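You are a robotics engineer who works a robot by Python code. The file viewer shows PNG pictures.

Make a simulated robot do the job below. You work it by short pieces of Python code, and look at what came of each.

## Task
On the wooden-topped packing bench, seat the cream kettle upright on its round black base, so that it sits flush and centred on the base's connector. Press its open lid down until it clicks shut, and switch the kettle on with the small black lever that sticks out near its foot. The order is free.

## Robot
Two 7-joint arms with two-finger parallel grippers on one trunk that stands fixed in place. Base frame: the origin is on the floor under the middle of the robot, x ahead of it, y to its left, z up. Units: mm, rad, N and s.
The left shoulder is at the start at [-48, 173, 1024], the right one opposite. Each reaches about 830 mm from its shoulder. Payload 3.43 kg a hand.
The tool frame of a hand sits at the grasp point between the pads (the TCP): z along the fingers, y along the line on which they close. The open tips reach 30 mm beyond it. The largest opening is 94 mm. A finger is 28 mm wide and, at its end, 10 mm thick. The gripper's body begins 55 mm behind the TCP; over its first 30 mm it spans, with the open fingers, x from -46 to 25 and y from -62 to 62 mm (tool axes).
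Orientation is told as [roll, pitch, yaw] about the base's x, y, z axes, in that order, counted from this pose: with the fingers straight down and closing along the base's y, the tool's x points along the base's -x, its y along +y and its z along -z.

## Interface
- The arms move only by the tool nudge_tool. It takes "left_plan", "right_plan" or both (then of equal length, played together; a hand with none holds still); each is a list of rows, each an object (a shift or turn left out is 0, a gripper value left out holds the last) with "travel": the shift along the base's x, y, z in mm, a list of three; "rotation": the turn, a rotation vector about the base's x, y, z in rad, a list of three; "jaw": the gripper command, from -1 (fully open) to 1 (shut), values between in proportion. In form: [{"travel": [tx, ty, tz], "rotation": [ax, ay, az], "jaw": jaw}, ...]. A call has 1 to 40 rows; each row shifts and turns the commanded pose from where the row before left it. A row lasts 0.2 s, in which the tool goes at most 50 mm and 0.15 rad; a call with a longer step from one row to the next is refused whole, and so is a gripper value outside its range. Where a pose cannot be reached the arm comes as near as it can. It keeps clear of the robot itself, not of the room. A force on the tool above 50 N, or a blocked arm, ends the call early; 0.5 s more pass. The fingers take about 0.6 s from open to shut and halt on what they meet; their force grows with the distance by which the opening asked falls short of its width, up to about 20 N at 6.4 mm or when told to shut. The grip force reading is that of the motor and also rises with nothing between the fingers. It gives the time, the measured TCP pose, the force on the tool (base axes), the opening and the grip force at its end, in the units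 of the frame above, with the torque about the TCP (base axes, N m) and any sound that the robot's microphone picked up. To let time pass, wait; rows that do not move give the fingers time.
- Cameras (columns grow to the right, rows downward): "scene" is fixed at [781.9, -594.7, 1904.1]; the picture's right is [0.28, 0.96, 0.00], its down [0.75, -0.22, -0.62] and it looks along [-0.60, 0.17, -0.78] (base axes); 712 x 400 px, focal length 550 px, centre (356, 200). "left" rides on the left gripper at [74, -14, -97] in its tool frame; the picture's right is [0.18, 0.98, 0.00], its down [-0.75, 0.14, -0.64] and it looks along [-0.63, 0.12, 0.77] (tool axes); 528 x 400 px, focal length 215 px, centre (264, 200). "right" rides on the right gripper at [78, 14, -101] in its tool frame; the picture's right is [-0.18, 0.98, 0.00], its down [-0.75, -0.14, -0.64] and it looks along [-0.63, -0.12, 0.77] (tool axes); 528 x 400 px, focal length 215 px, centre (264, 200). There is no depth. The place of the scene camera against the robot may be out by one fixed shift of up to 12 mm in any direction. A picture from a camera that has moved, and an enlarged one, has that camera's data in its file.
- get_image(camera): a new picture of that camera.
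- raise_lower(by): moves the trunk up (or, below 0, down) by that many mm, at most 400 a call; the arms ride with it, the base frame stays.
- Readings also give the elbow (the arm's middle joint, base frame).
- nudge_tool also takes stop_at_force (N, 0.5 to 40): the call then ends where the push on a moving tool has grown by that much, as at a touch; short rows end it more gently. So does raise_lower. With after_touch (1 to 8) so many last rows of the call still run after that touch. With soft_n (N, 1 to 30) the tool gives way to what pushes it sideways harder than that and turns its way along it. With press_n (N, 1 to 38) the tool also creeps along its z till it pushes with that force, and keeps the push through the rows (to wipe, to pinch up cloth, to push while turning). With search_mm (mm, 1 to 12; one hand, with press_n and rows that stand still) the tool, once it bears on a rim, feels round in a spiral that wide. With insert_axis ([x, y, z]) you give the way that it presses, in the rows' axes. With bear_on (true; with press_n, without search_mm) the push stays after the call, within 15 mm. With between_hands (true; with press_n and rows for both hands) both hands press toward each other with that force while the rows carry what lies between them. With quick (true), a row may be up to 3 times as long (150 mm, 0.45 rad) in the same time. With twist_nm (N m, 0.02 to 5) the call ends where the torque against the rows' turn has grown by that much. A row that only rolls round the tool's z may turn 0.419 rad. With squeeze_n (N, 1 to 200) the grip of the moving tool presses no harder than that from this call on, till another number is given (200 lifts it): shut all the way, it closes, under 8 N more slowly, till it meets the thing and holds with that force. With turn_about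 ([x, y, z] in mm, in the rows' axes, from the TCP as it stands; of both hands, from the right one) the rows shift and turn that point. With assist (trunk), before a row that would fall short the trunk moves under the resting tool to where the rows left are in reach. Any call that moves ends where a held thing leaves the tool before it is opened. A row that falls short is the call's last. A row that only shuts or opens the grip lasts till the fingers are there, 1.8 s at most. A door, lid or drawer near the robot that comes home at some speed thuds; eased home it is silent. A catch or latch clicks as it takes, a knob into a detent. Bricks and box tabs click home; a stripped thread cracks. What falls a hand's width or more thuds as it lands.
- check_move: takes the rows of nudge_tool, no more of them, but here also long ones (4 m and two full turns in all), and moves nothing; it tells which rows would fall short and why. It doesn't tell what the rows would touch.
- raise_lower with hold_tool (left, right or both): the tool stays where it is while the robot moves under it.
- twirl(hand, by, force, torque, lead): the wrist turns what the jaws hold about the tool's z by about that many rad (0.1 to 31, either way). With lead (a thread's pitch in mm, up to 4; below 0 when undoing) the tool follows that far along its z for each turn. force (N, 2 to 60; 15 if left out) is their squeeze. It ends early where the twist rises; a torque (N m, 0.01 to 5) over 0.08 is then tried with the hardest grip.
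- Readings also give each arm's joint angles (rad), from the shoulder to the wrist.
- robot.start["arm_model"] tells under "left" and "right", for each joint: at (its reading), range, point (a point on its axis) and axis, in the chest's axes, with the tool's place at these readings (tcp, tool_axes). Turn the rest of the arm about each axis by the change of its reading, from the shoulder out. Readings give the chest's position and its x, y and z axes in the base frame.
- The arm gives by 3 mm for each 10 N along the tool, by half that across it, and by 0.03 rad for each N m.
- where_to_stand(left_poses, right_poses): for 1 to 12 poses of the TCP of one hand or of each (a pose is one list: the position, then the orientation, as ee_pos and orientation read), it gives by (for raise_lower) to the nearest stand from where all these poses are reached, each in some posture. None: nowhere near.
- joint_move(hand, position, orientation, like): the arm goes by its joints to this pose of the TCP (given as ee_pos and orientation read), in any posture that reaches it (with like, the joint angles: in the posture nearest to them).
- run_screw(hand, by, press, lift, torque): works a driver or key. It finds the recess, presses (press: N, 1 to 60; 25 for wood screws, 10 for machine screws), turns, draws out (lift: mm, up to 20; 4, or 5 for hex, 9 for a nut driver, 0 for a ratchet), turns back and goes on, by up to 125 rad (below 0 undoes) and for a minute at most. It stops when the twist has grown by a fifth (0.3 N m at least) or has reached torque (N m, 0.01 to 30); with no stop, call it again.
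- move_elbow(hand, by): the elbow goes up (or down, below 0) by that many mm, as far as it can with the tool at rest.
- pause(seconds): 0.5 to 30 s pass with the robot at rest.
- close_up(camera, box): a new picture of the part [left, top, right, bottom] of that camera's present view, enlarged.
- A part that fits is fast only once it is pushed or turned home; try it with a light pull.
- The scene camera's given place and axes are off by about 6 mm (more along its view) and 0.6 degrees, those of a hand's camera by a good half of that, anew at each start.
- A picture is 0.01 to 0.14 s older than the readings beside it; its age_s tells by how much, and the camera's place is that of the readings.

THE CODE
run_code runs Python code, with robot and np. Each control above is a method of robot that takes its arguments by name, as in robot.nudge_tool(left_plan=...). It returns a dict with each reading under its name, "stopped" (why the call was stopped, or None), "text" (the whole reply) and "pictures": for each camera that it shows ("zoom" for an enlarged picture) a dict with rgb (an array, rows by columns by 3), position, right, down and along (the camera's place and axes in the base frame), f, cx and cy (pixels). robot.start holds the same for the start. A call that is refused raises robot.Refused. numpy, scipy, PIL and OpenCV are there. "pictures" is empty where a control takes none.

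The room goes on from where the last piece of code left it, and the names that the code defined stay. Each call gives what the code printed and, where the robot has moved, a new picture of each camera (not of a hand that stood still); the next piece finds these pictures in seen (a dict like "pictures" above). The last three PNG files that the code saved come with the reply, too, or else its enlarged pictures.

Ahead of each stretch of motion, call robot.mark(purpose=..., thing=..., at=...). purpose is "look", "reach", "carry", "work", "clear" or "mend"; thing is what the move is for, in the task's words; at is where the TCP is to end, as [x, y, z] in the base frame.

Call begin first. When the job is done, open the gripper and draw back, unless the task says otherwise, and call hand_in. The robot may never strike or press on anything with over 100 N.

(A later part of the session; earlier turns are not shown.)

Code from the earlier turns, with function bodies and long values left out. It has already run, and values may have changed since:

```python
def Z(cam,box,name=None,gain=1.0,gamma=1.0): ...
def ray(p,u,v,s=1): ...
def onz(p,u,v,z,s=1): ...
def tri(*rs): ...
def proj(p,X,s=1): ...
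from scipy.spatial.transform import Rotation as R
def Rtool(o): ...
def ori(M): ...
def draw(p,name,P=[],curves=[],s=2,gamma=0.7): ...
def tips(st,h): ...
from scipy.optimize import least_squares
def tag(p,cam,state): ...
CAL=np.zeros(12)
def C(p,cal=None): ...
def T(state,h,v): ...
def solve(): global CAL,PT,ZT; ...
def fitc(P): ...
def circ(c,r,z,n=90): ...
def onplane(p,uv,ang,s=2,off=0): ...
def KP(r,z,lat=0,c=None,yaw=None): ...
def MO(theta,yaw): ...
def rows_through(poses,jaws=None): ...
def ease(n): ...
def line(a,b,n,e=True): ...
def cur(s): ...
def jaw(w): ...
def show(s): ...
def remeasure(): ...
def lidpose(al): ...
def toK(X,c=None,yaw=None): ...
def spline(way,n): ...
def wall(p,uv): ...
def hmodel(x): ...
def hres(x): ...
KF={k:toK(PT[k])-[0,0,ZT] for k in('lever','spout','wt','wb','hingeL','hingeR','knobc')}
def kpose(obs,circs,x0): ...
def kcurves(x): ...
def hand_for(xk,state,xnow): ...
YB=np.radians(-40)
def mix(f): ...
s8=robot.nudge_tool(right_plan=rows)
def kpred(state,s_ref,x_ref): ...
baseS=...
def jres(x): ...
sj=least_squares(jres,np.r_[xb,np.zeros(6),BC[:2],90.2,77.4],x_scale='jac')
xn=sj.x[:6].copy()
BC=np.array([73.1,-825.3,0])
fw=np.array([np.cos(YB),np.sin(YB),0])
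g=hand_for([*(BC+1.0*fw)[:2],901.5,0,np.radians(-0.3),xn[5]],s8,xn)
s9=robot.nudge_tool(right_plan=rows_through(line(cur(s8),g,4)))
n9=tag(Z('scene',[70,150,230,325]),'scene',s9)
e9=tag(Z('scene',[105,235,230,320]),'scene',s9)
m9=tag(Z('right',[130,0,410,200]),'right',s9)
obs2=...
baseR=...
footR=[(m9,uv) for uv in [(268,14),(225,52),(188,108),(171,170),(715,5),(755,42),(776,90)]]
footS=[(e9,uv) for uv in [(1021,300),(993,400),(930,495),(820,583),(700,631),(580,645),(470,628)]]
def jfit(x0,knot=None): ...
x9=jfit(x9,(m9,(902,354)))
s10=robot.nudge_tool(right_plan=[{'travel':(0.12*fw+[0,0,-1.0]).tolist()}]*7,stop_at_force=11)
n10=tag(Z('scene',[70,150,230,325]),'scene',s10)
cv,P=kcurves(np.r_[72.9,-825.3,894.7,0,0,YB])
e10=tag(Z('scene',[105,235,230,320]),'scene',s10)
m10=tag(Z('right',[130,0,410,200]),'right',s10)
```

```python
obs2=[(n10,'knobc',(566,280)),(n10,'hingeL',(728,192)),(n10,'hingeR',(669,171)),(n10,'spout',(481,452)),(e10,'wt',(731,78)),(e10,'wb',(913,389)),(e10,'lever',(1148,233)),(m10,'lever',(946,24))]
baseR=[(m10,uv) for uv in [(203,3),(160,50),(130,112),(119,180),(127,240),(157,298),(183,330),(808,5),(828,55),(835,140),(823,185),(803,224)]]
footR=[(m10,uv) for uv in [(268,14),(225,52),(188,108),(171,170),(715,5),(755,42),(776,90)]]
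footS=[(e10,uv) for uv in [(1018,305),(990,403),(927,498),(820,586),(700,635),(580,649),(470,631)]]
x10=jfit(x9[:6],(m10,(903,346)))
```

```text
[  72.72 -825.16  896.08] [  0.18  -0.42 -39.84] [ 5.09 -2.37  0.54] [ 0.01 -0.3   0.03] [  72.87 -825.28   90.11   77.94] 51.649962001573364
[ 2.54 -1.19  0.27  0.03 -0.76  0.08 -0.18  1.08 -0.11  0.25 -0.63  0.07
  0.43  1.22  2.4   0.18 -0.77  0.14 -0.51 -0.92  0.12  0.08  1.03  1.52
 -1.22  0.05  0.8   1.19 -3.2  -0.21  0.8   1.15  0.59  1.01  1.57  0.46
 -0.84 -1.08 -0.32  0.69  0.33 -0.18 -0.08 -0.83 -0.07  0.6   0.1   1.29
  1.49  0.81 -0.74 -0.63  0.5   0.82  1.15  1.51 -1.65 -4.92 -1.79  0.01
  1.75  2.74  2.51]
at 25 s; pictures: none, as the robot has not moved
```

```python
KB=np.array([72.9,-825.3,0]);YK=np.radians(-39.85);YL=YK+np.radians(120.5-180)
a=cur(s10);print(toK(a[0],KB,YK))
ML=MO(58,YL)
def W(r,z,dy,th): y=YK+np.radians(dy); return (KP(-r,z,c=KB,yaw=y),MO(th,y))
way=[a,(KP(-140,1044,c=KB,yaw=YK),a[1]),W(184,1044,-0.5,43.5),W(194,1038,-14,46),W(175,1015,-40,52),W(140,985,-57,57),(KP(-120,964,c=KB,yaw=YL),ML)]
ps=spline(way,16)
jw=[]
for p in ps[1:]:
    k=toK(p[0],KB,YK);jw.append(1 if k[1]>70 else None)
print(np.array([toK(p[0],KB,YK) for p in ps]),jw)
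rows=rows_through(ps,jw);print(max(np.linalg.norm(r['rotation']) for r in rows),max(np.linalg.norm(r['travel']) for r in rows))
print(robot.check_move(right_plan=rows+[{'travel':[0,0,-30]}])['text'])
```

```text
[ -91.01    0.89 1040.6 ]
[[ -91.01    0.89 1040.6 ]
 [ -98.34    0.58 1041.37]
 [-110.21    0.21 1042.51]
 [-126.36   -0.03 1043.65]
 [-146.78   -0.31 1044.  ]
 [-173.13   -2.44 1044.  ]
 [-188.44   10.98 1043.41]
 [-189.97   41.52 1039.16]
 [-178.35   63.38 1033.73]
 [-159.96   86.67 1026.6 ]
 [-140.52  106.79 1018.26]
 [-121.07  119.1  1009.09]
 [ -97.2   122.38  998.75]
 [ -79.73  119.33  988.33]
 [ -70.9   113.27  978.47]
 [ -64.6   107.47  969.74]
 [ -60.9   103.4   964.  ]] [None, None, None, None, None, None, None, None, 1, 1, 1, 1, 1, 1, 1, 1]
0.15106461775845997 30.874439322875055
every row is in reach
at 25 s; pictures: scene
```

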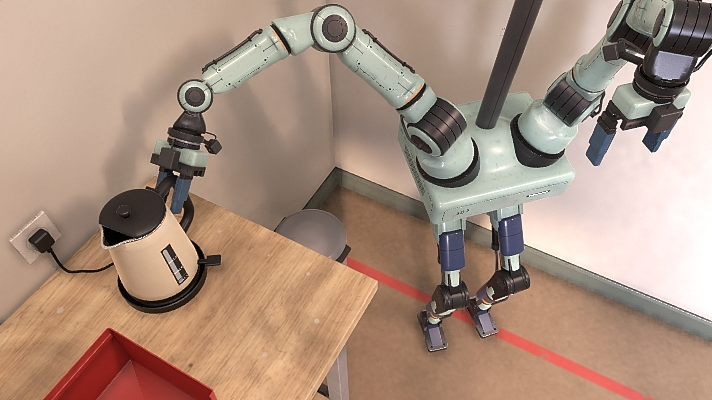

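```python
robot.mark(purpose='clear',thing='cream kettle',at=way[2][0].tolist())
s11=robot.nudge_tool(right_plan=[{'jaw':jaw(54)}]);show(s11)
way[0]=cur(s11);way[1]=(way[1][0],way[0][1])
ps=spline(way,18)
rows=rows_through(ps,[1 if toK(p[0],KB,YK)[1]>70 else None for p in ps[1:]])
robot.mark(purpose='reach',thing='small black lever',at=way[-1][0].tolist())
s12=robot.nudge_tool(right_plan=rows);show(s12);print(toK(s12['right_ee_pos'],KB,YL))
cv,P=kcurves(np.r_[72.9,-825.3,895.5,0,0,YK])
n12=tag(Z('scene',[80,160,260,325]),'scene',s12);draw(C(n12),'a.png',P,cv)
e12=tag(Z('scene',[105,235,230,320]),'scene',s12);draw(C(e12),'b.png',P,gamma=0.45)
m12=tag(Z('right',[130,0,400,205]),'right',s12);draw(C(m12),'c.png',P,[circ(KB,90.1,ZT+18.5)],gamma=0.5)
```

```text
{'stopped': None, 't': 27.2, 'right_ee_pos': [-0.2, -764.8, 1040.0], 'right_orientation': [-0.002, -0.81, -0.687], 'right_wrist_force': [-0.7, 0.1, 0.1], 'right_mean force': [0.3, -0.18, -1.05], 'right_torque': [-0.01, -0.03, -0.03], 'right_grip_width': 54.2, 'right_grip_force': 0.0, 'right_joint angles': [-0.527, -0.63, -1.71, 1.368, 0.096, 0.7, -1.025], 'right_elbow': [-171.6, -383.2, 1238.4], "right joints allow a turn about the tool's z of": [4.363, -2.618], 'chest position': [-78.4, 0.5, 1026.8]}
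["right joints allow a turn about the tool's z of: [4.363, -2.618]"]
{'stopped': None, 't': 31.4, 'right_ee_pos': [94.6, -709.3, 962.8], 'right_orientation': [0.004, -0.557, -1.736], 'right_wrist_force': [0.9, -1.3, 0.2], 'right_torque': [-0.02, -0.02, -0.02], 'right_grip_width': 0.0, 'right_grip_force': 15.3, 'right_joint angles': [1.216, 0.166, 0.037, 1.656, -0.588, 0.527, 0.974], 'right_elbow': [15.3, -354.3, 1279.4], "right joints allow a turn about the tool's z of": [3.316, -4.189], 'chest position': [-78.4, 0.6, 1026.8]}
["right joints allow a turn about the tool's z of: [3.316, -4.189]"]
[-117.98    2.57  962.8 ]
at 31 s; pictures: scene, right, a.png, b.png, c.png
```

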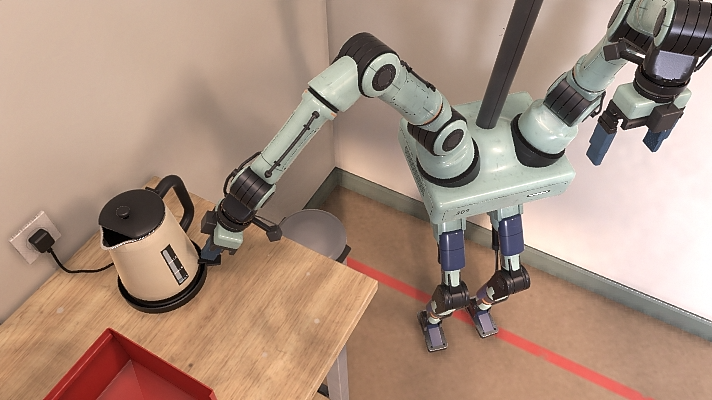

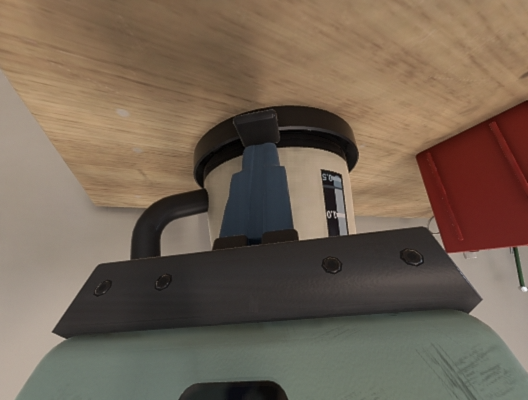

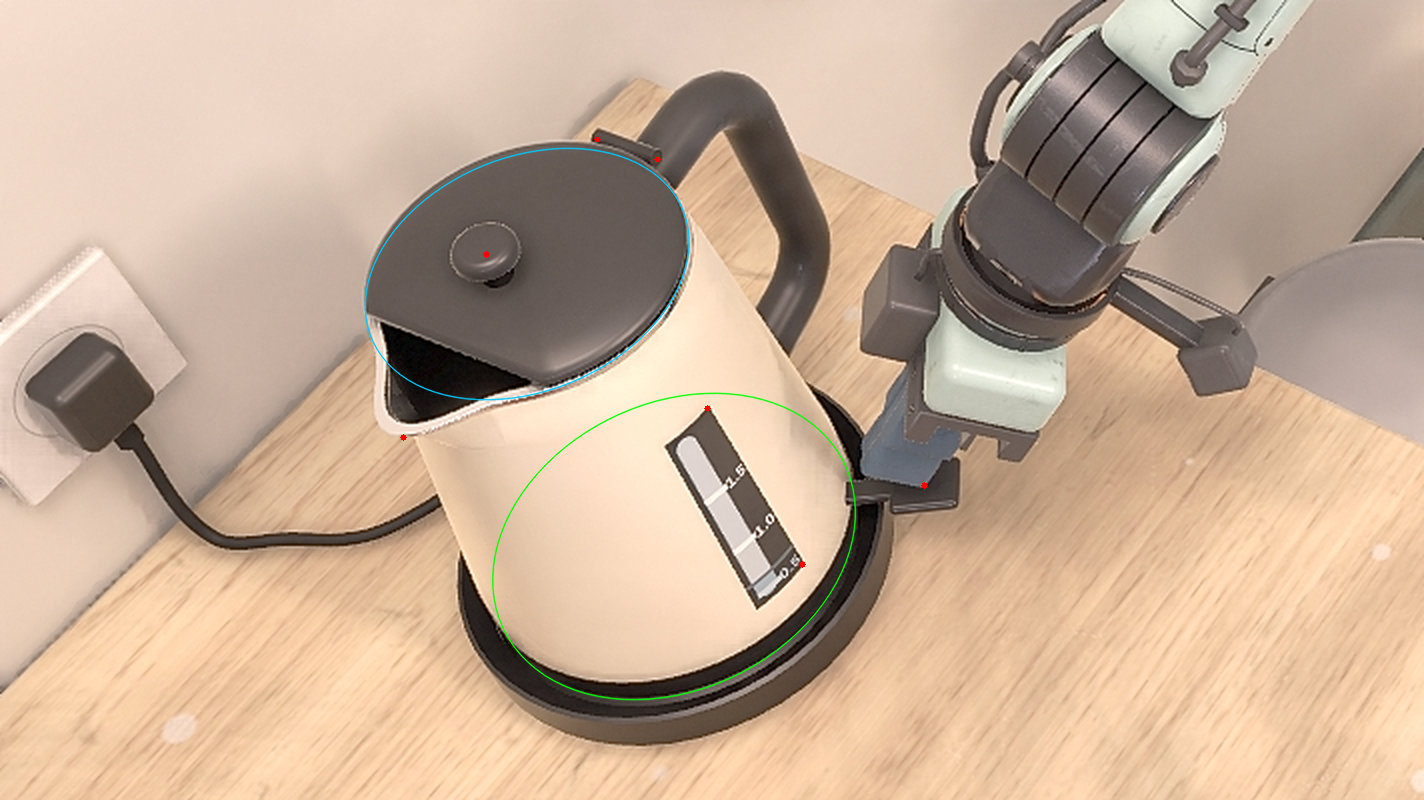

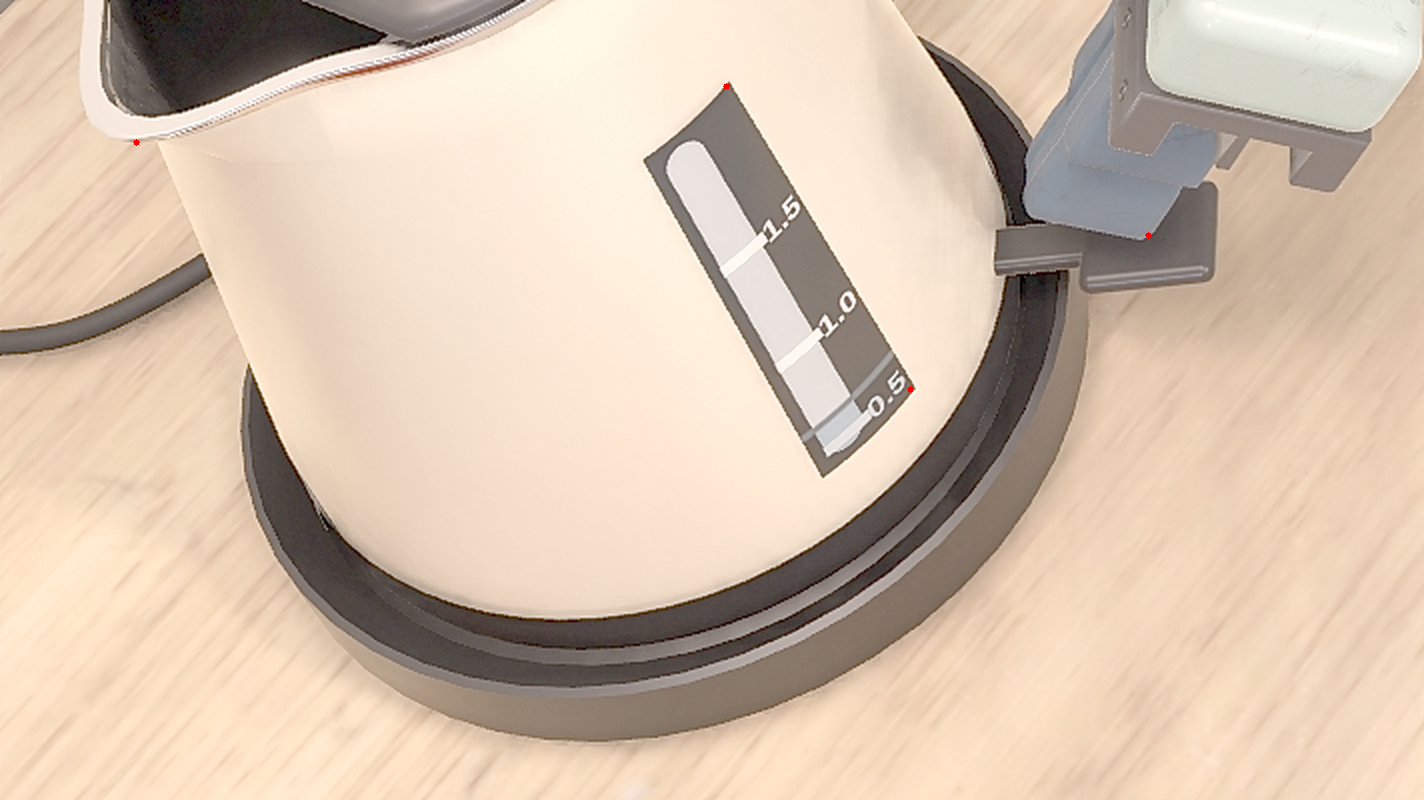

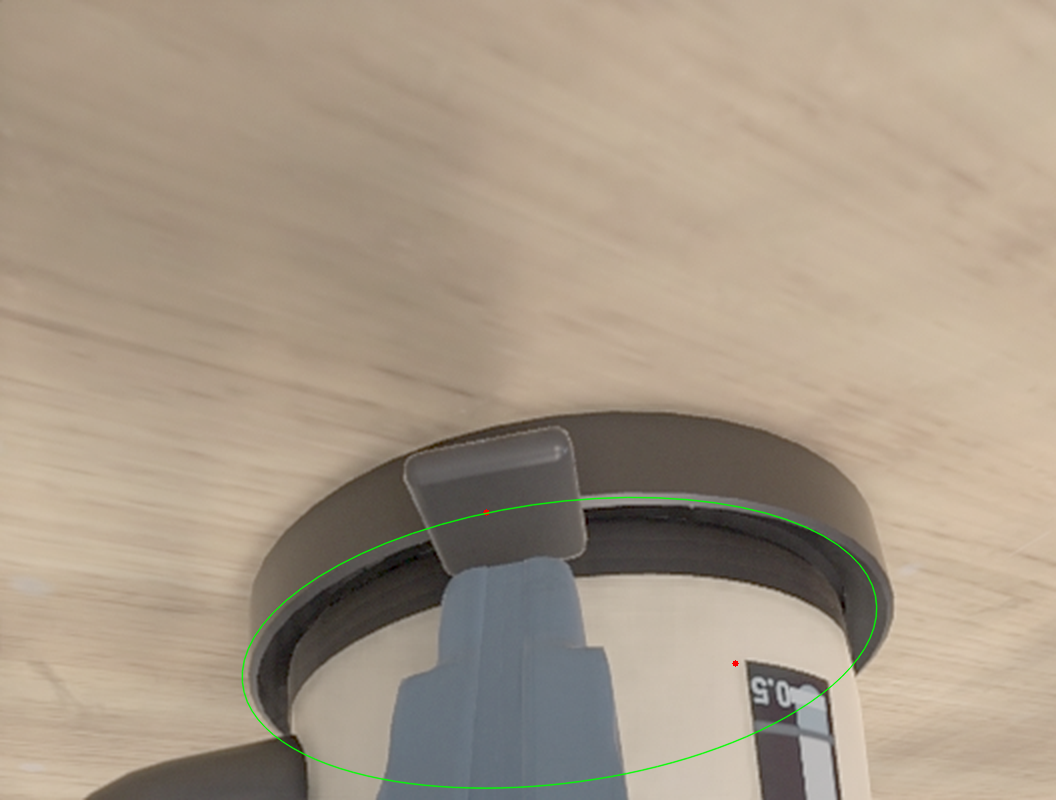

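```python
fl=np.array([np.cos(YL),np.sin(YL),0])
robot.mark(purpose='work',thing='small black lever',at=(cur(s12)[0]-[0,0,24]).tolist())
rows=[{'travel':(-0.7*fl+[0,0,-5]).tolist()}]*2+[{'travel':[0,0,-2]}]*10
s13=robot.nudge_tool(right_plan=rows,stop_at_force=9);show(s13);print(toK(s13['right_ee_pos'],KB,YL))
n13=tag(Z('scene',[80,160,260,325]),'scene',s13);draw(C(n13),'a.png',P,cv)
e13=tag(Z('scene',[105,235,230,320]),'scene',s13);draw(C(e13),'b.png',P,gamma=0.45)
m13=tag(Z('right',[130,40,400,245]),'right',s13);draw(C(m13),'c.png',gamma=0.5)
```

```text
{'stopped': "stopped in row 12 (right hand): the force on the tool changed by as much as was asked; the commanded pose now lies on the row's line, as far along as the tool got", 't': 34.3, 'right_ee_pos': [95.4, -707.6, 942.7], 'right_orientation': [0.004, -0.557, -1.736], 'right_wrist_force': [-0.4, 2.7, 3.1], 'right_torque': [0.01, -0.05, -0.03], 'right_grip_width': 0.0, 'right_grip_force': 15.8, 'right_joint angles': [1.19, 0.194, 0.009, 1.686, -0.641, 0.48, 1.038], 'right_elbow': [18.5, -363.5, 1276.4], "right joints allow a turn about the tool's z of": [3.316, -4.189], 'chest position': [-78.5, 1.0, 1026.8]}
["right joints allow a turn about the tool's z of: [3.316, -4.189]", 'heard: click', "stopped in row 12 (right hand): the force on the tool changed by as much as was asked; the commanded pose now lies on the row's line, as far along as the tool got"]
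[-119.79    3.08  942.7 ]
at 34 s; pictures: scene, right, a.png, b.png, c.png
```

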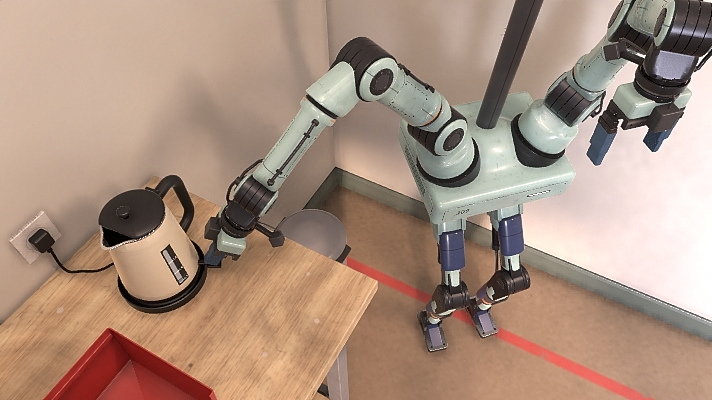

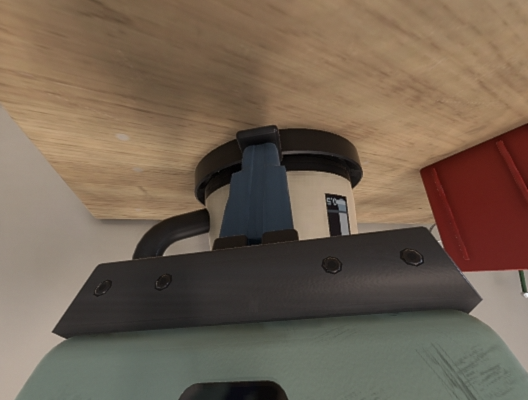

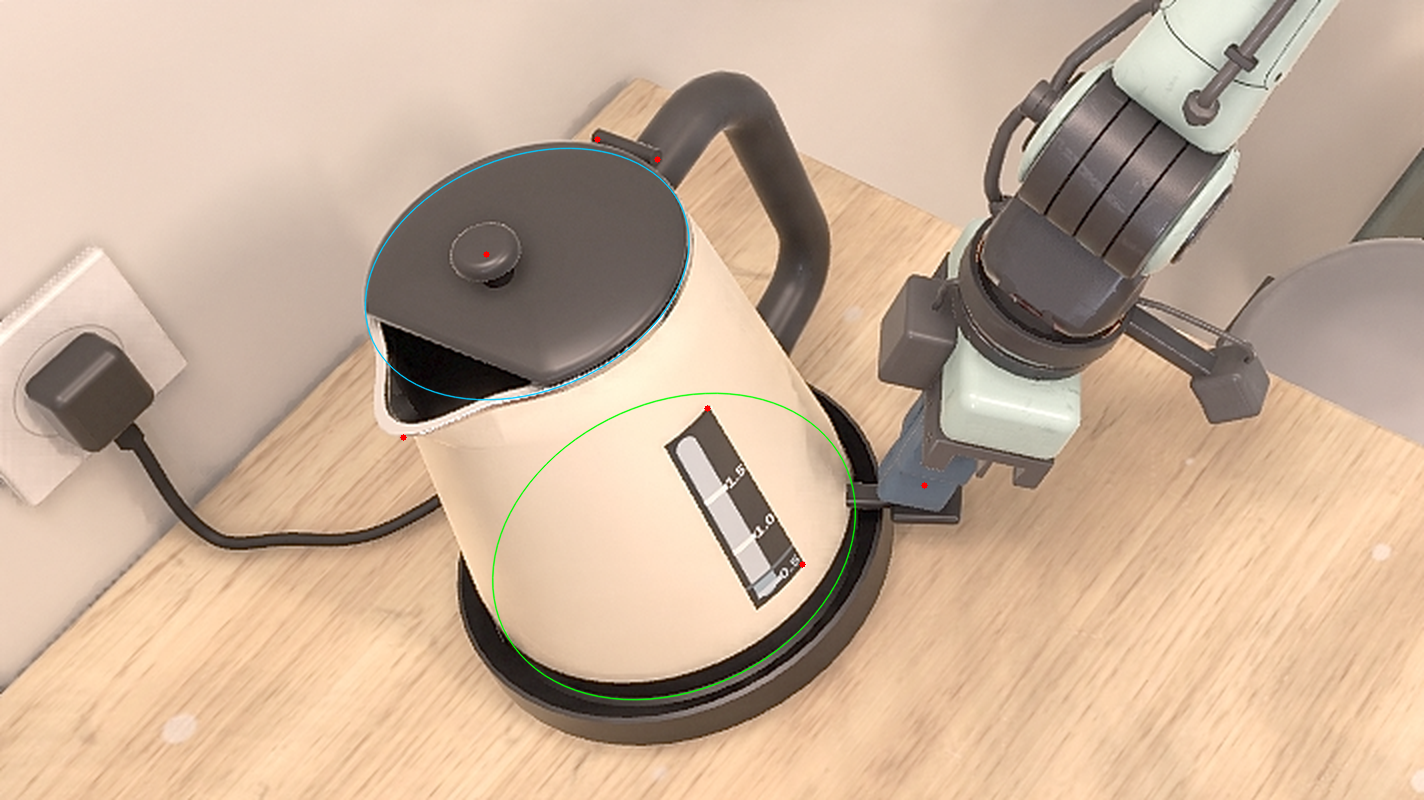

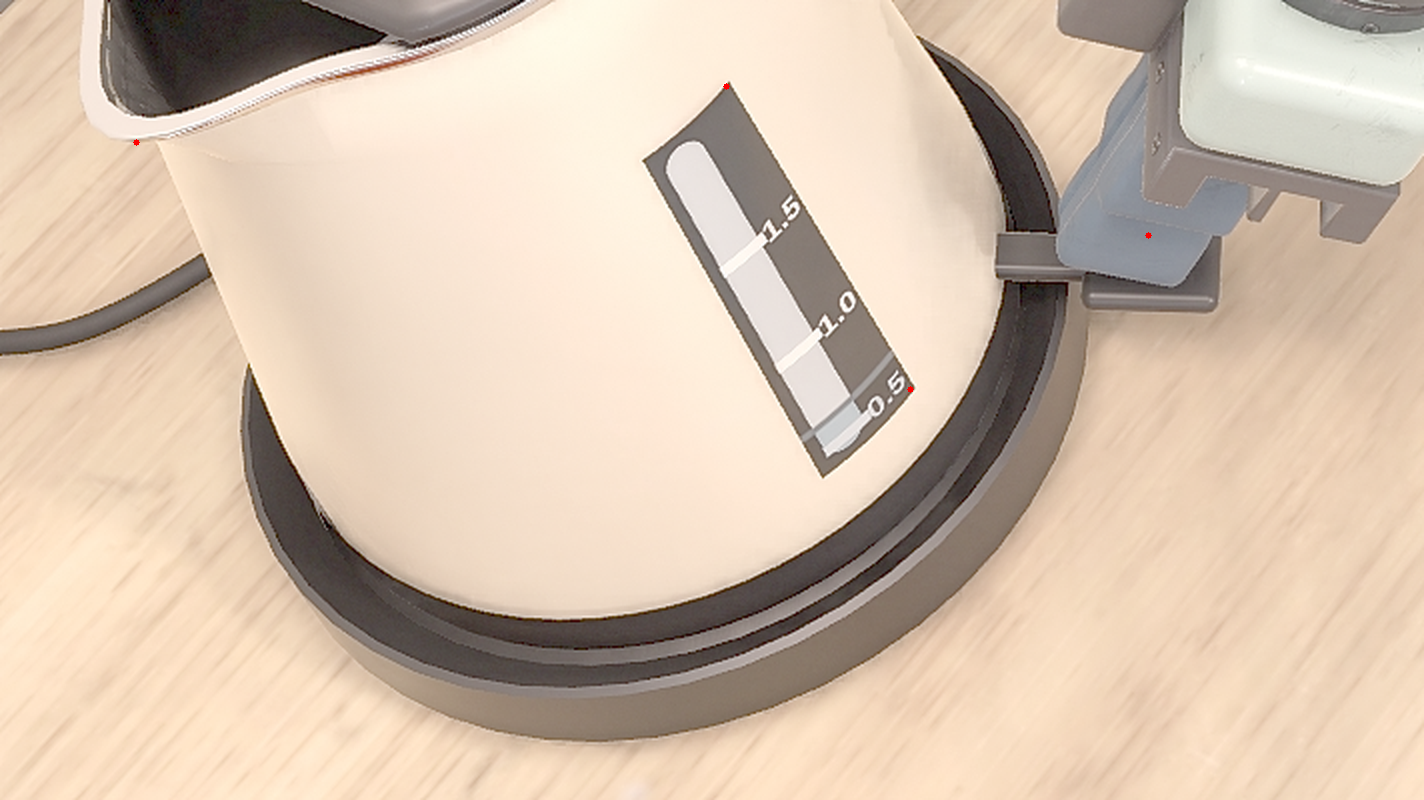

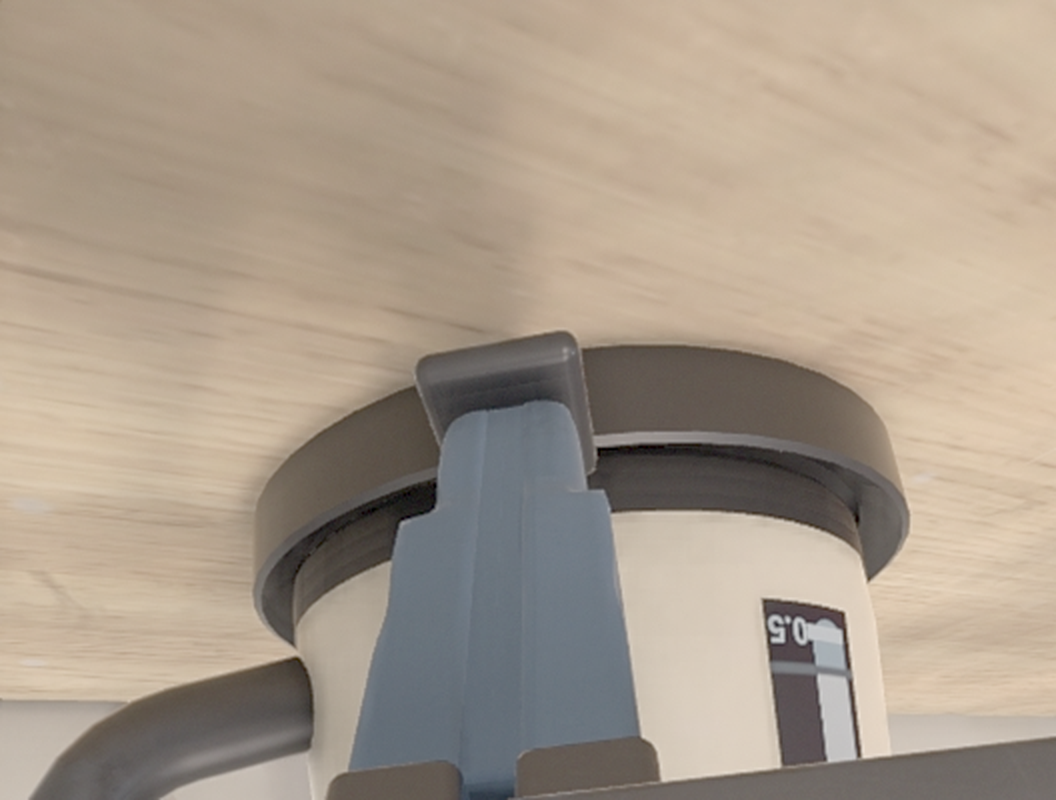

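```python
a=cur(s13)
way=[a,(a[0]+[0,0,25]-8*fl,a[1]),(a[0]+[0,0,140]-105*fl,a[1])]
robot.mark(purpose='clear',thing='small black lever',at=way[-1][0].tolist())
s14=robot.nudge_tool(right_plan=rows_through(spline(way,8),[None,None,None,-1,-1,-1,-1,-1]));show(s14)
n14=tag(Z('scene',[80,160,260,325]),'scene',s14);draw(C(n14),'a.png',P,cv,gamma=1)
e14=tag(Z('scene',[105,235,230,320]),'scene',s14);draw(C(e14),'b.png',P,gamma=0.45)
m14=tag(Z('right',[140,0,380,200]),'right',s14);draw(C(m14),'c.png',gamma=0.5)
```

```text
{'stopped': None, 't': 36.4, 'right_ee_pos': [111.3, -603.8, 1081.9], 'right_orientation': [0.006, -0.554, -1.735], 'right_wrist_force': [-0.3, 0.5, -0.1], 'right_torque': [0.02, -0.01, 0.0], 'right_grip_width': 94.0, 'right_grip_force': 0.1, 'right_joint angles': [1.101, -0.225, 0.098, 1.822, -0.555, 0.808, 1.002], 'right_elbow': [-25.6, -250.2, 1335.1], "right joints allow a turn about the tool's z of": [2.618, -4.189], 'chest position': [-78.5, 0.6, 1026.8]}
["right joints allow a turn about the tool's z of: [2.618, -4.189]"]
at 36 s; pictures: scene, right, a.png, b.png, c.png
```

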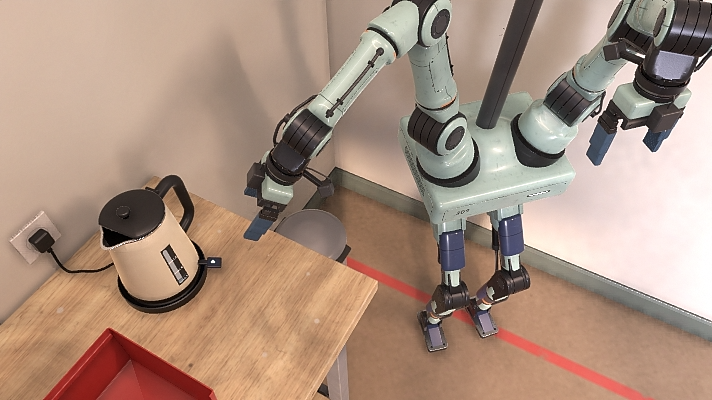

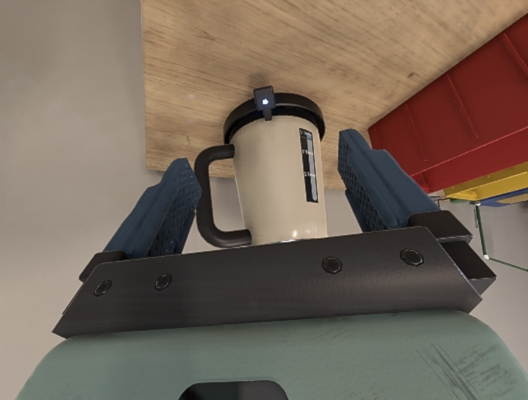

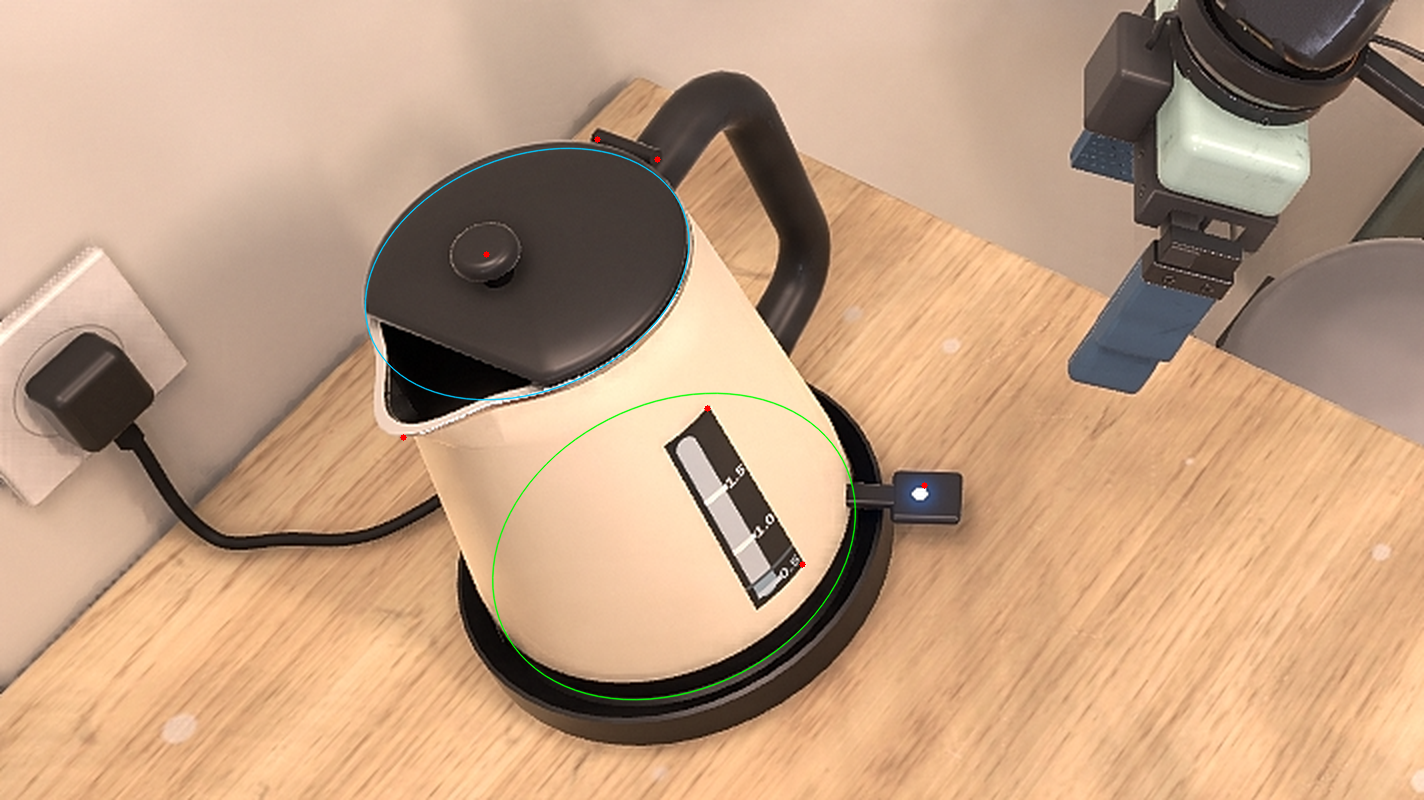

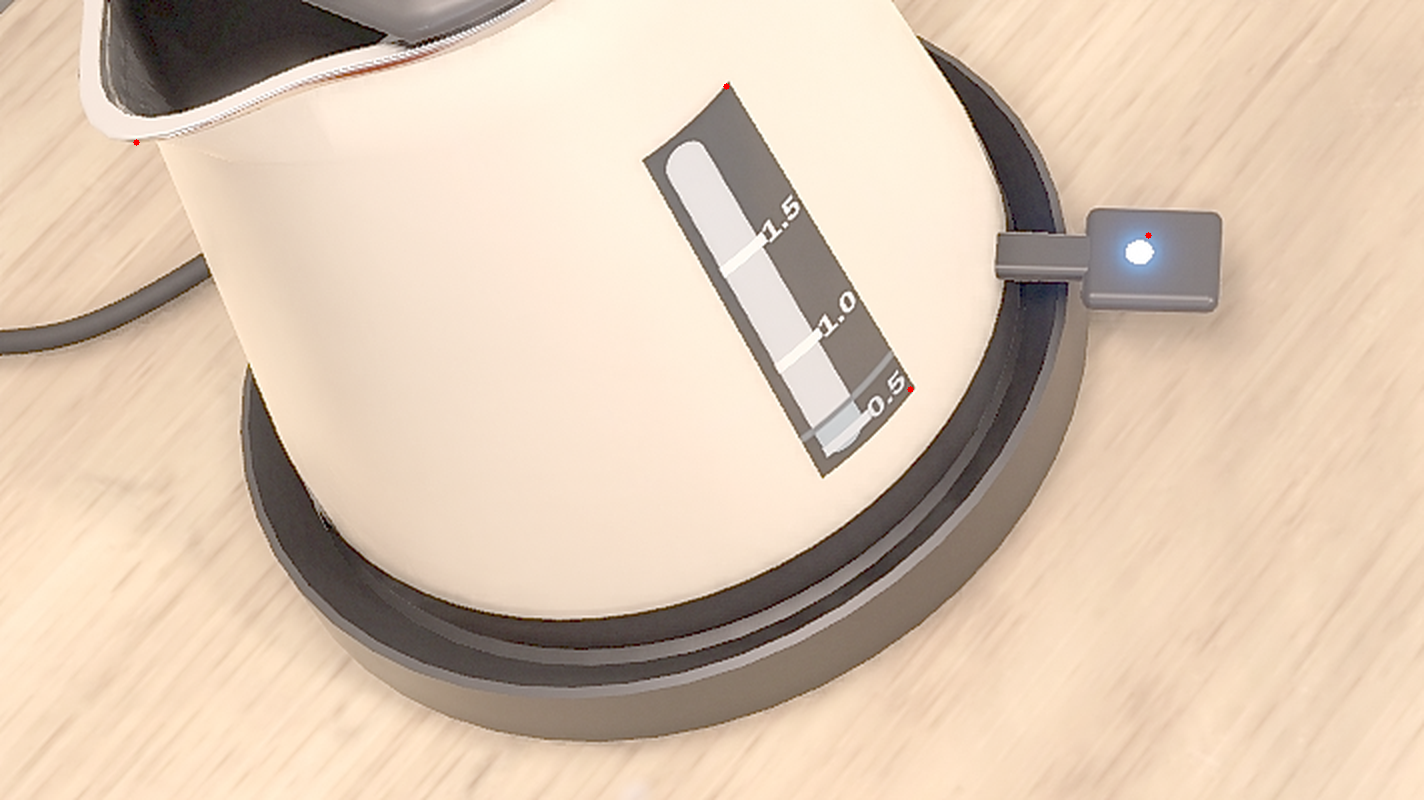

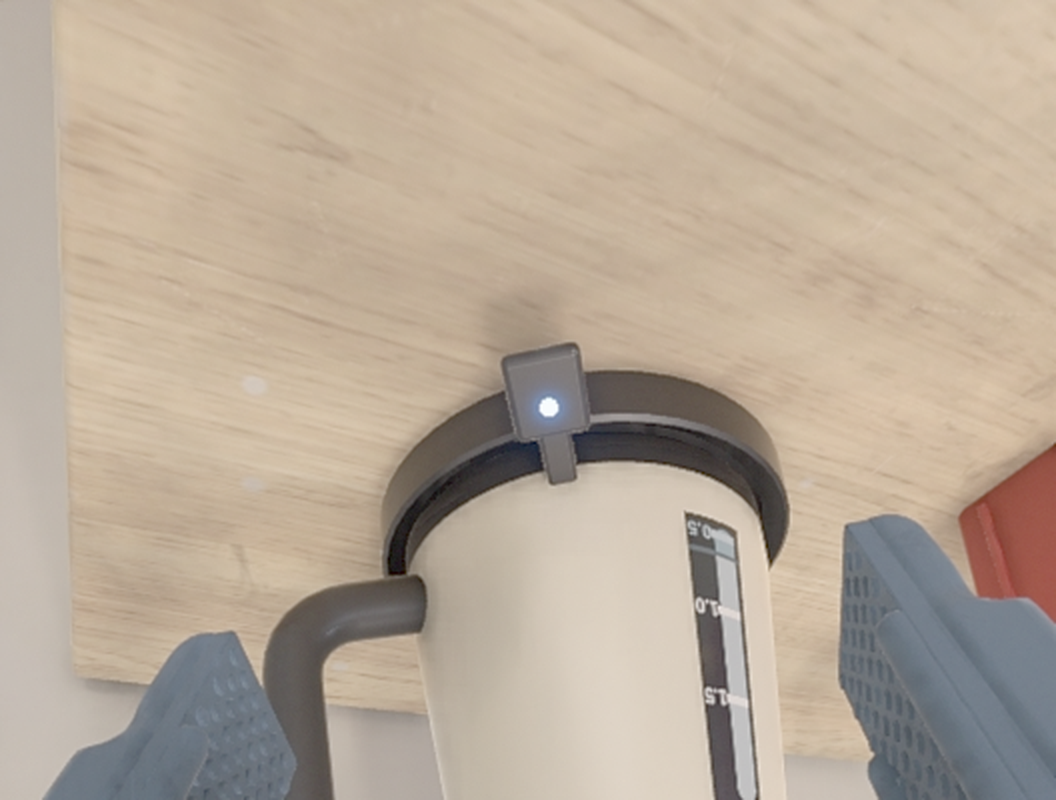

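Request:
hand_in()

```text
Handed in.
```

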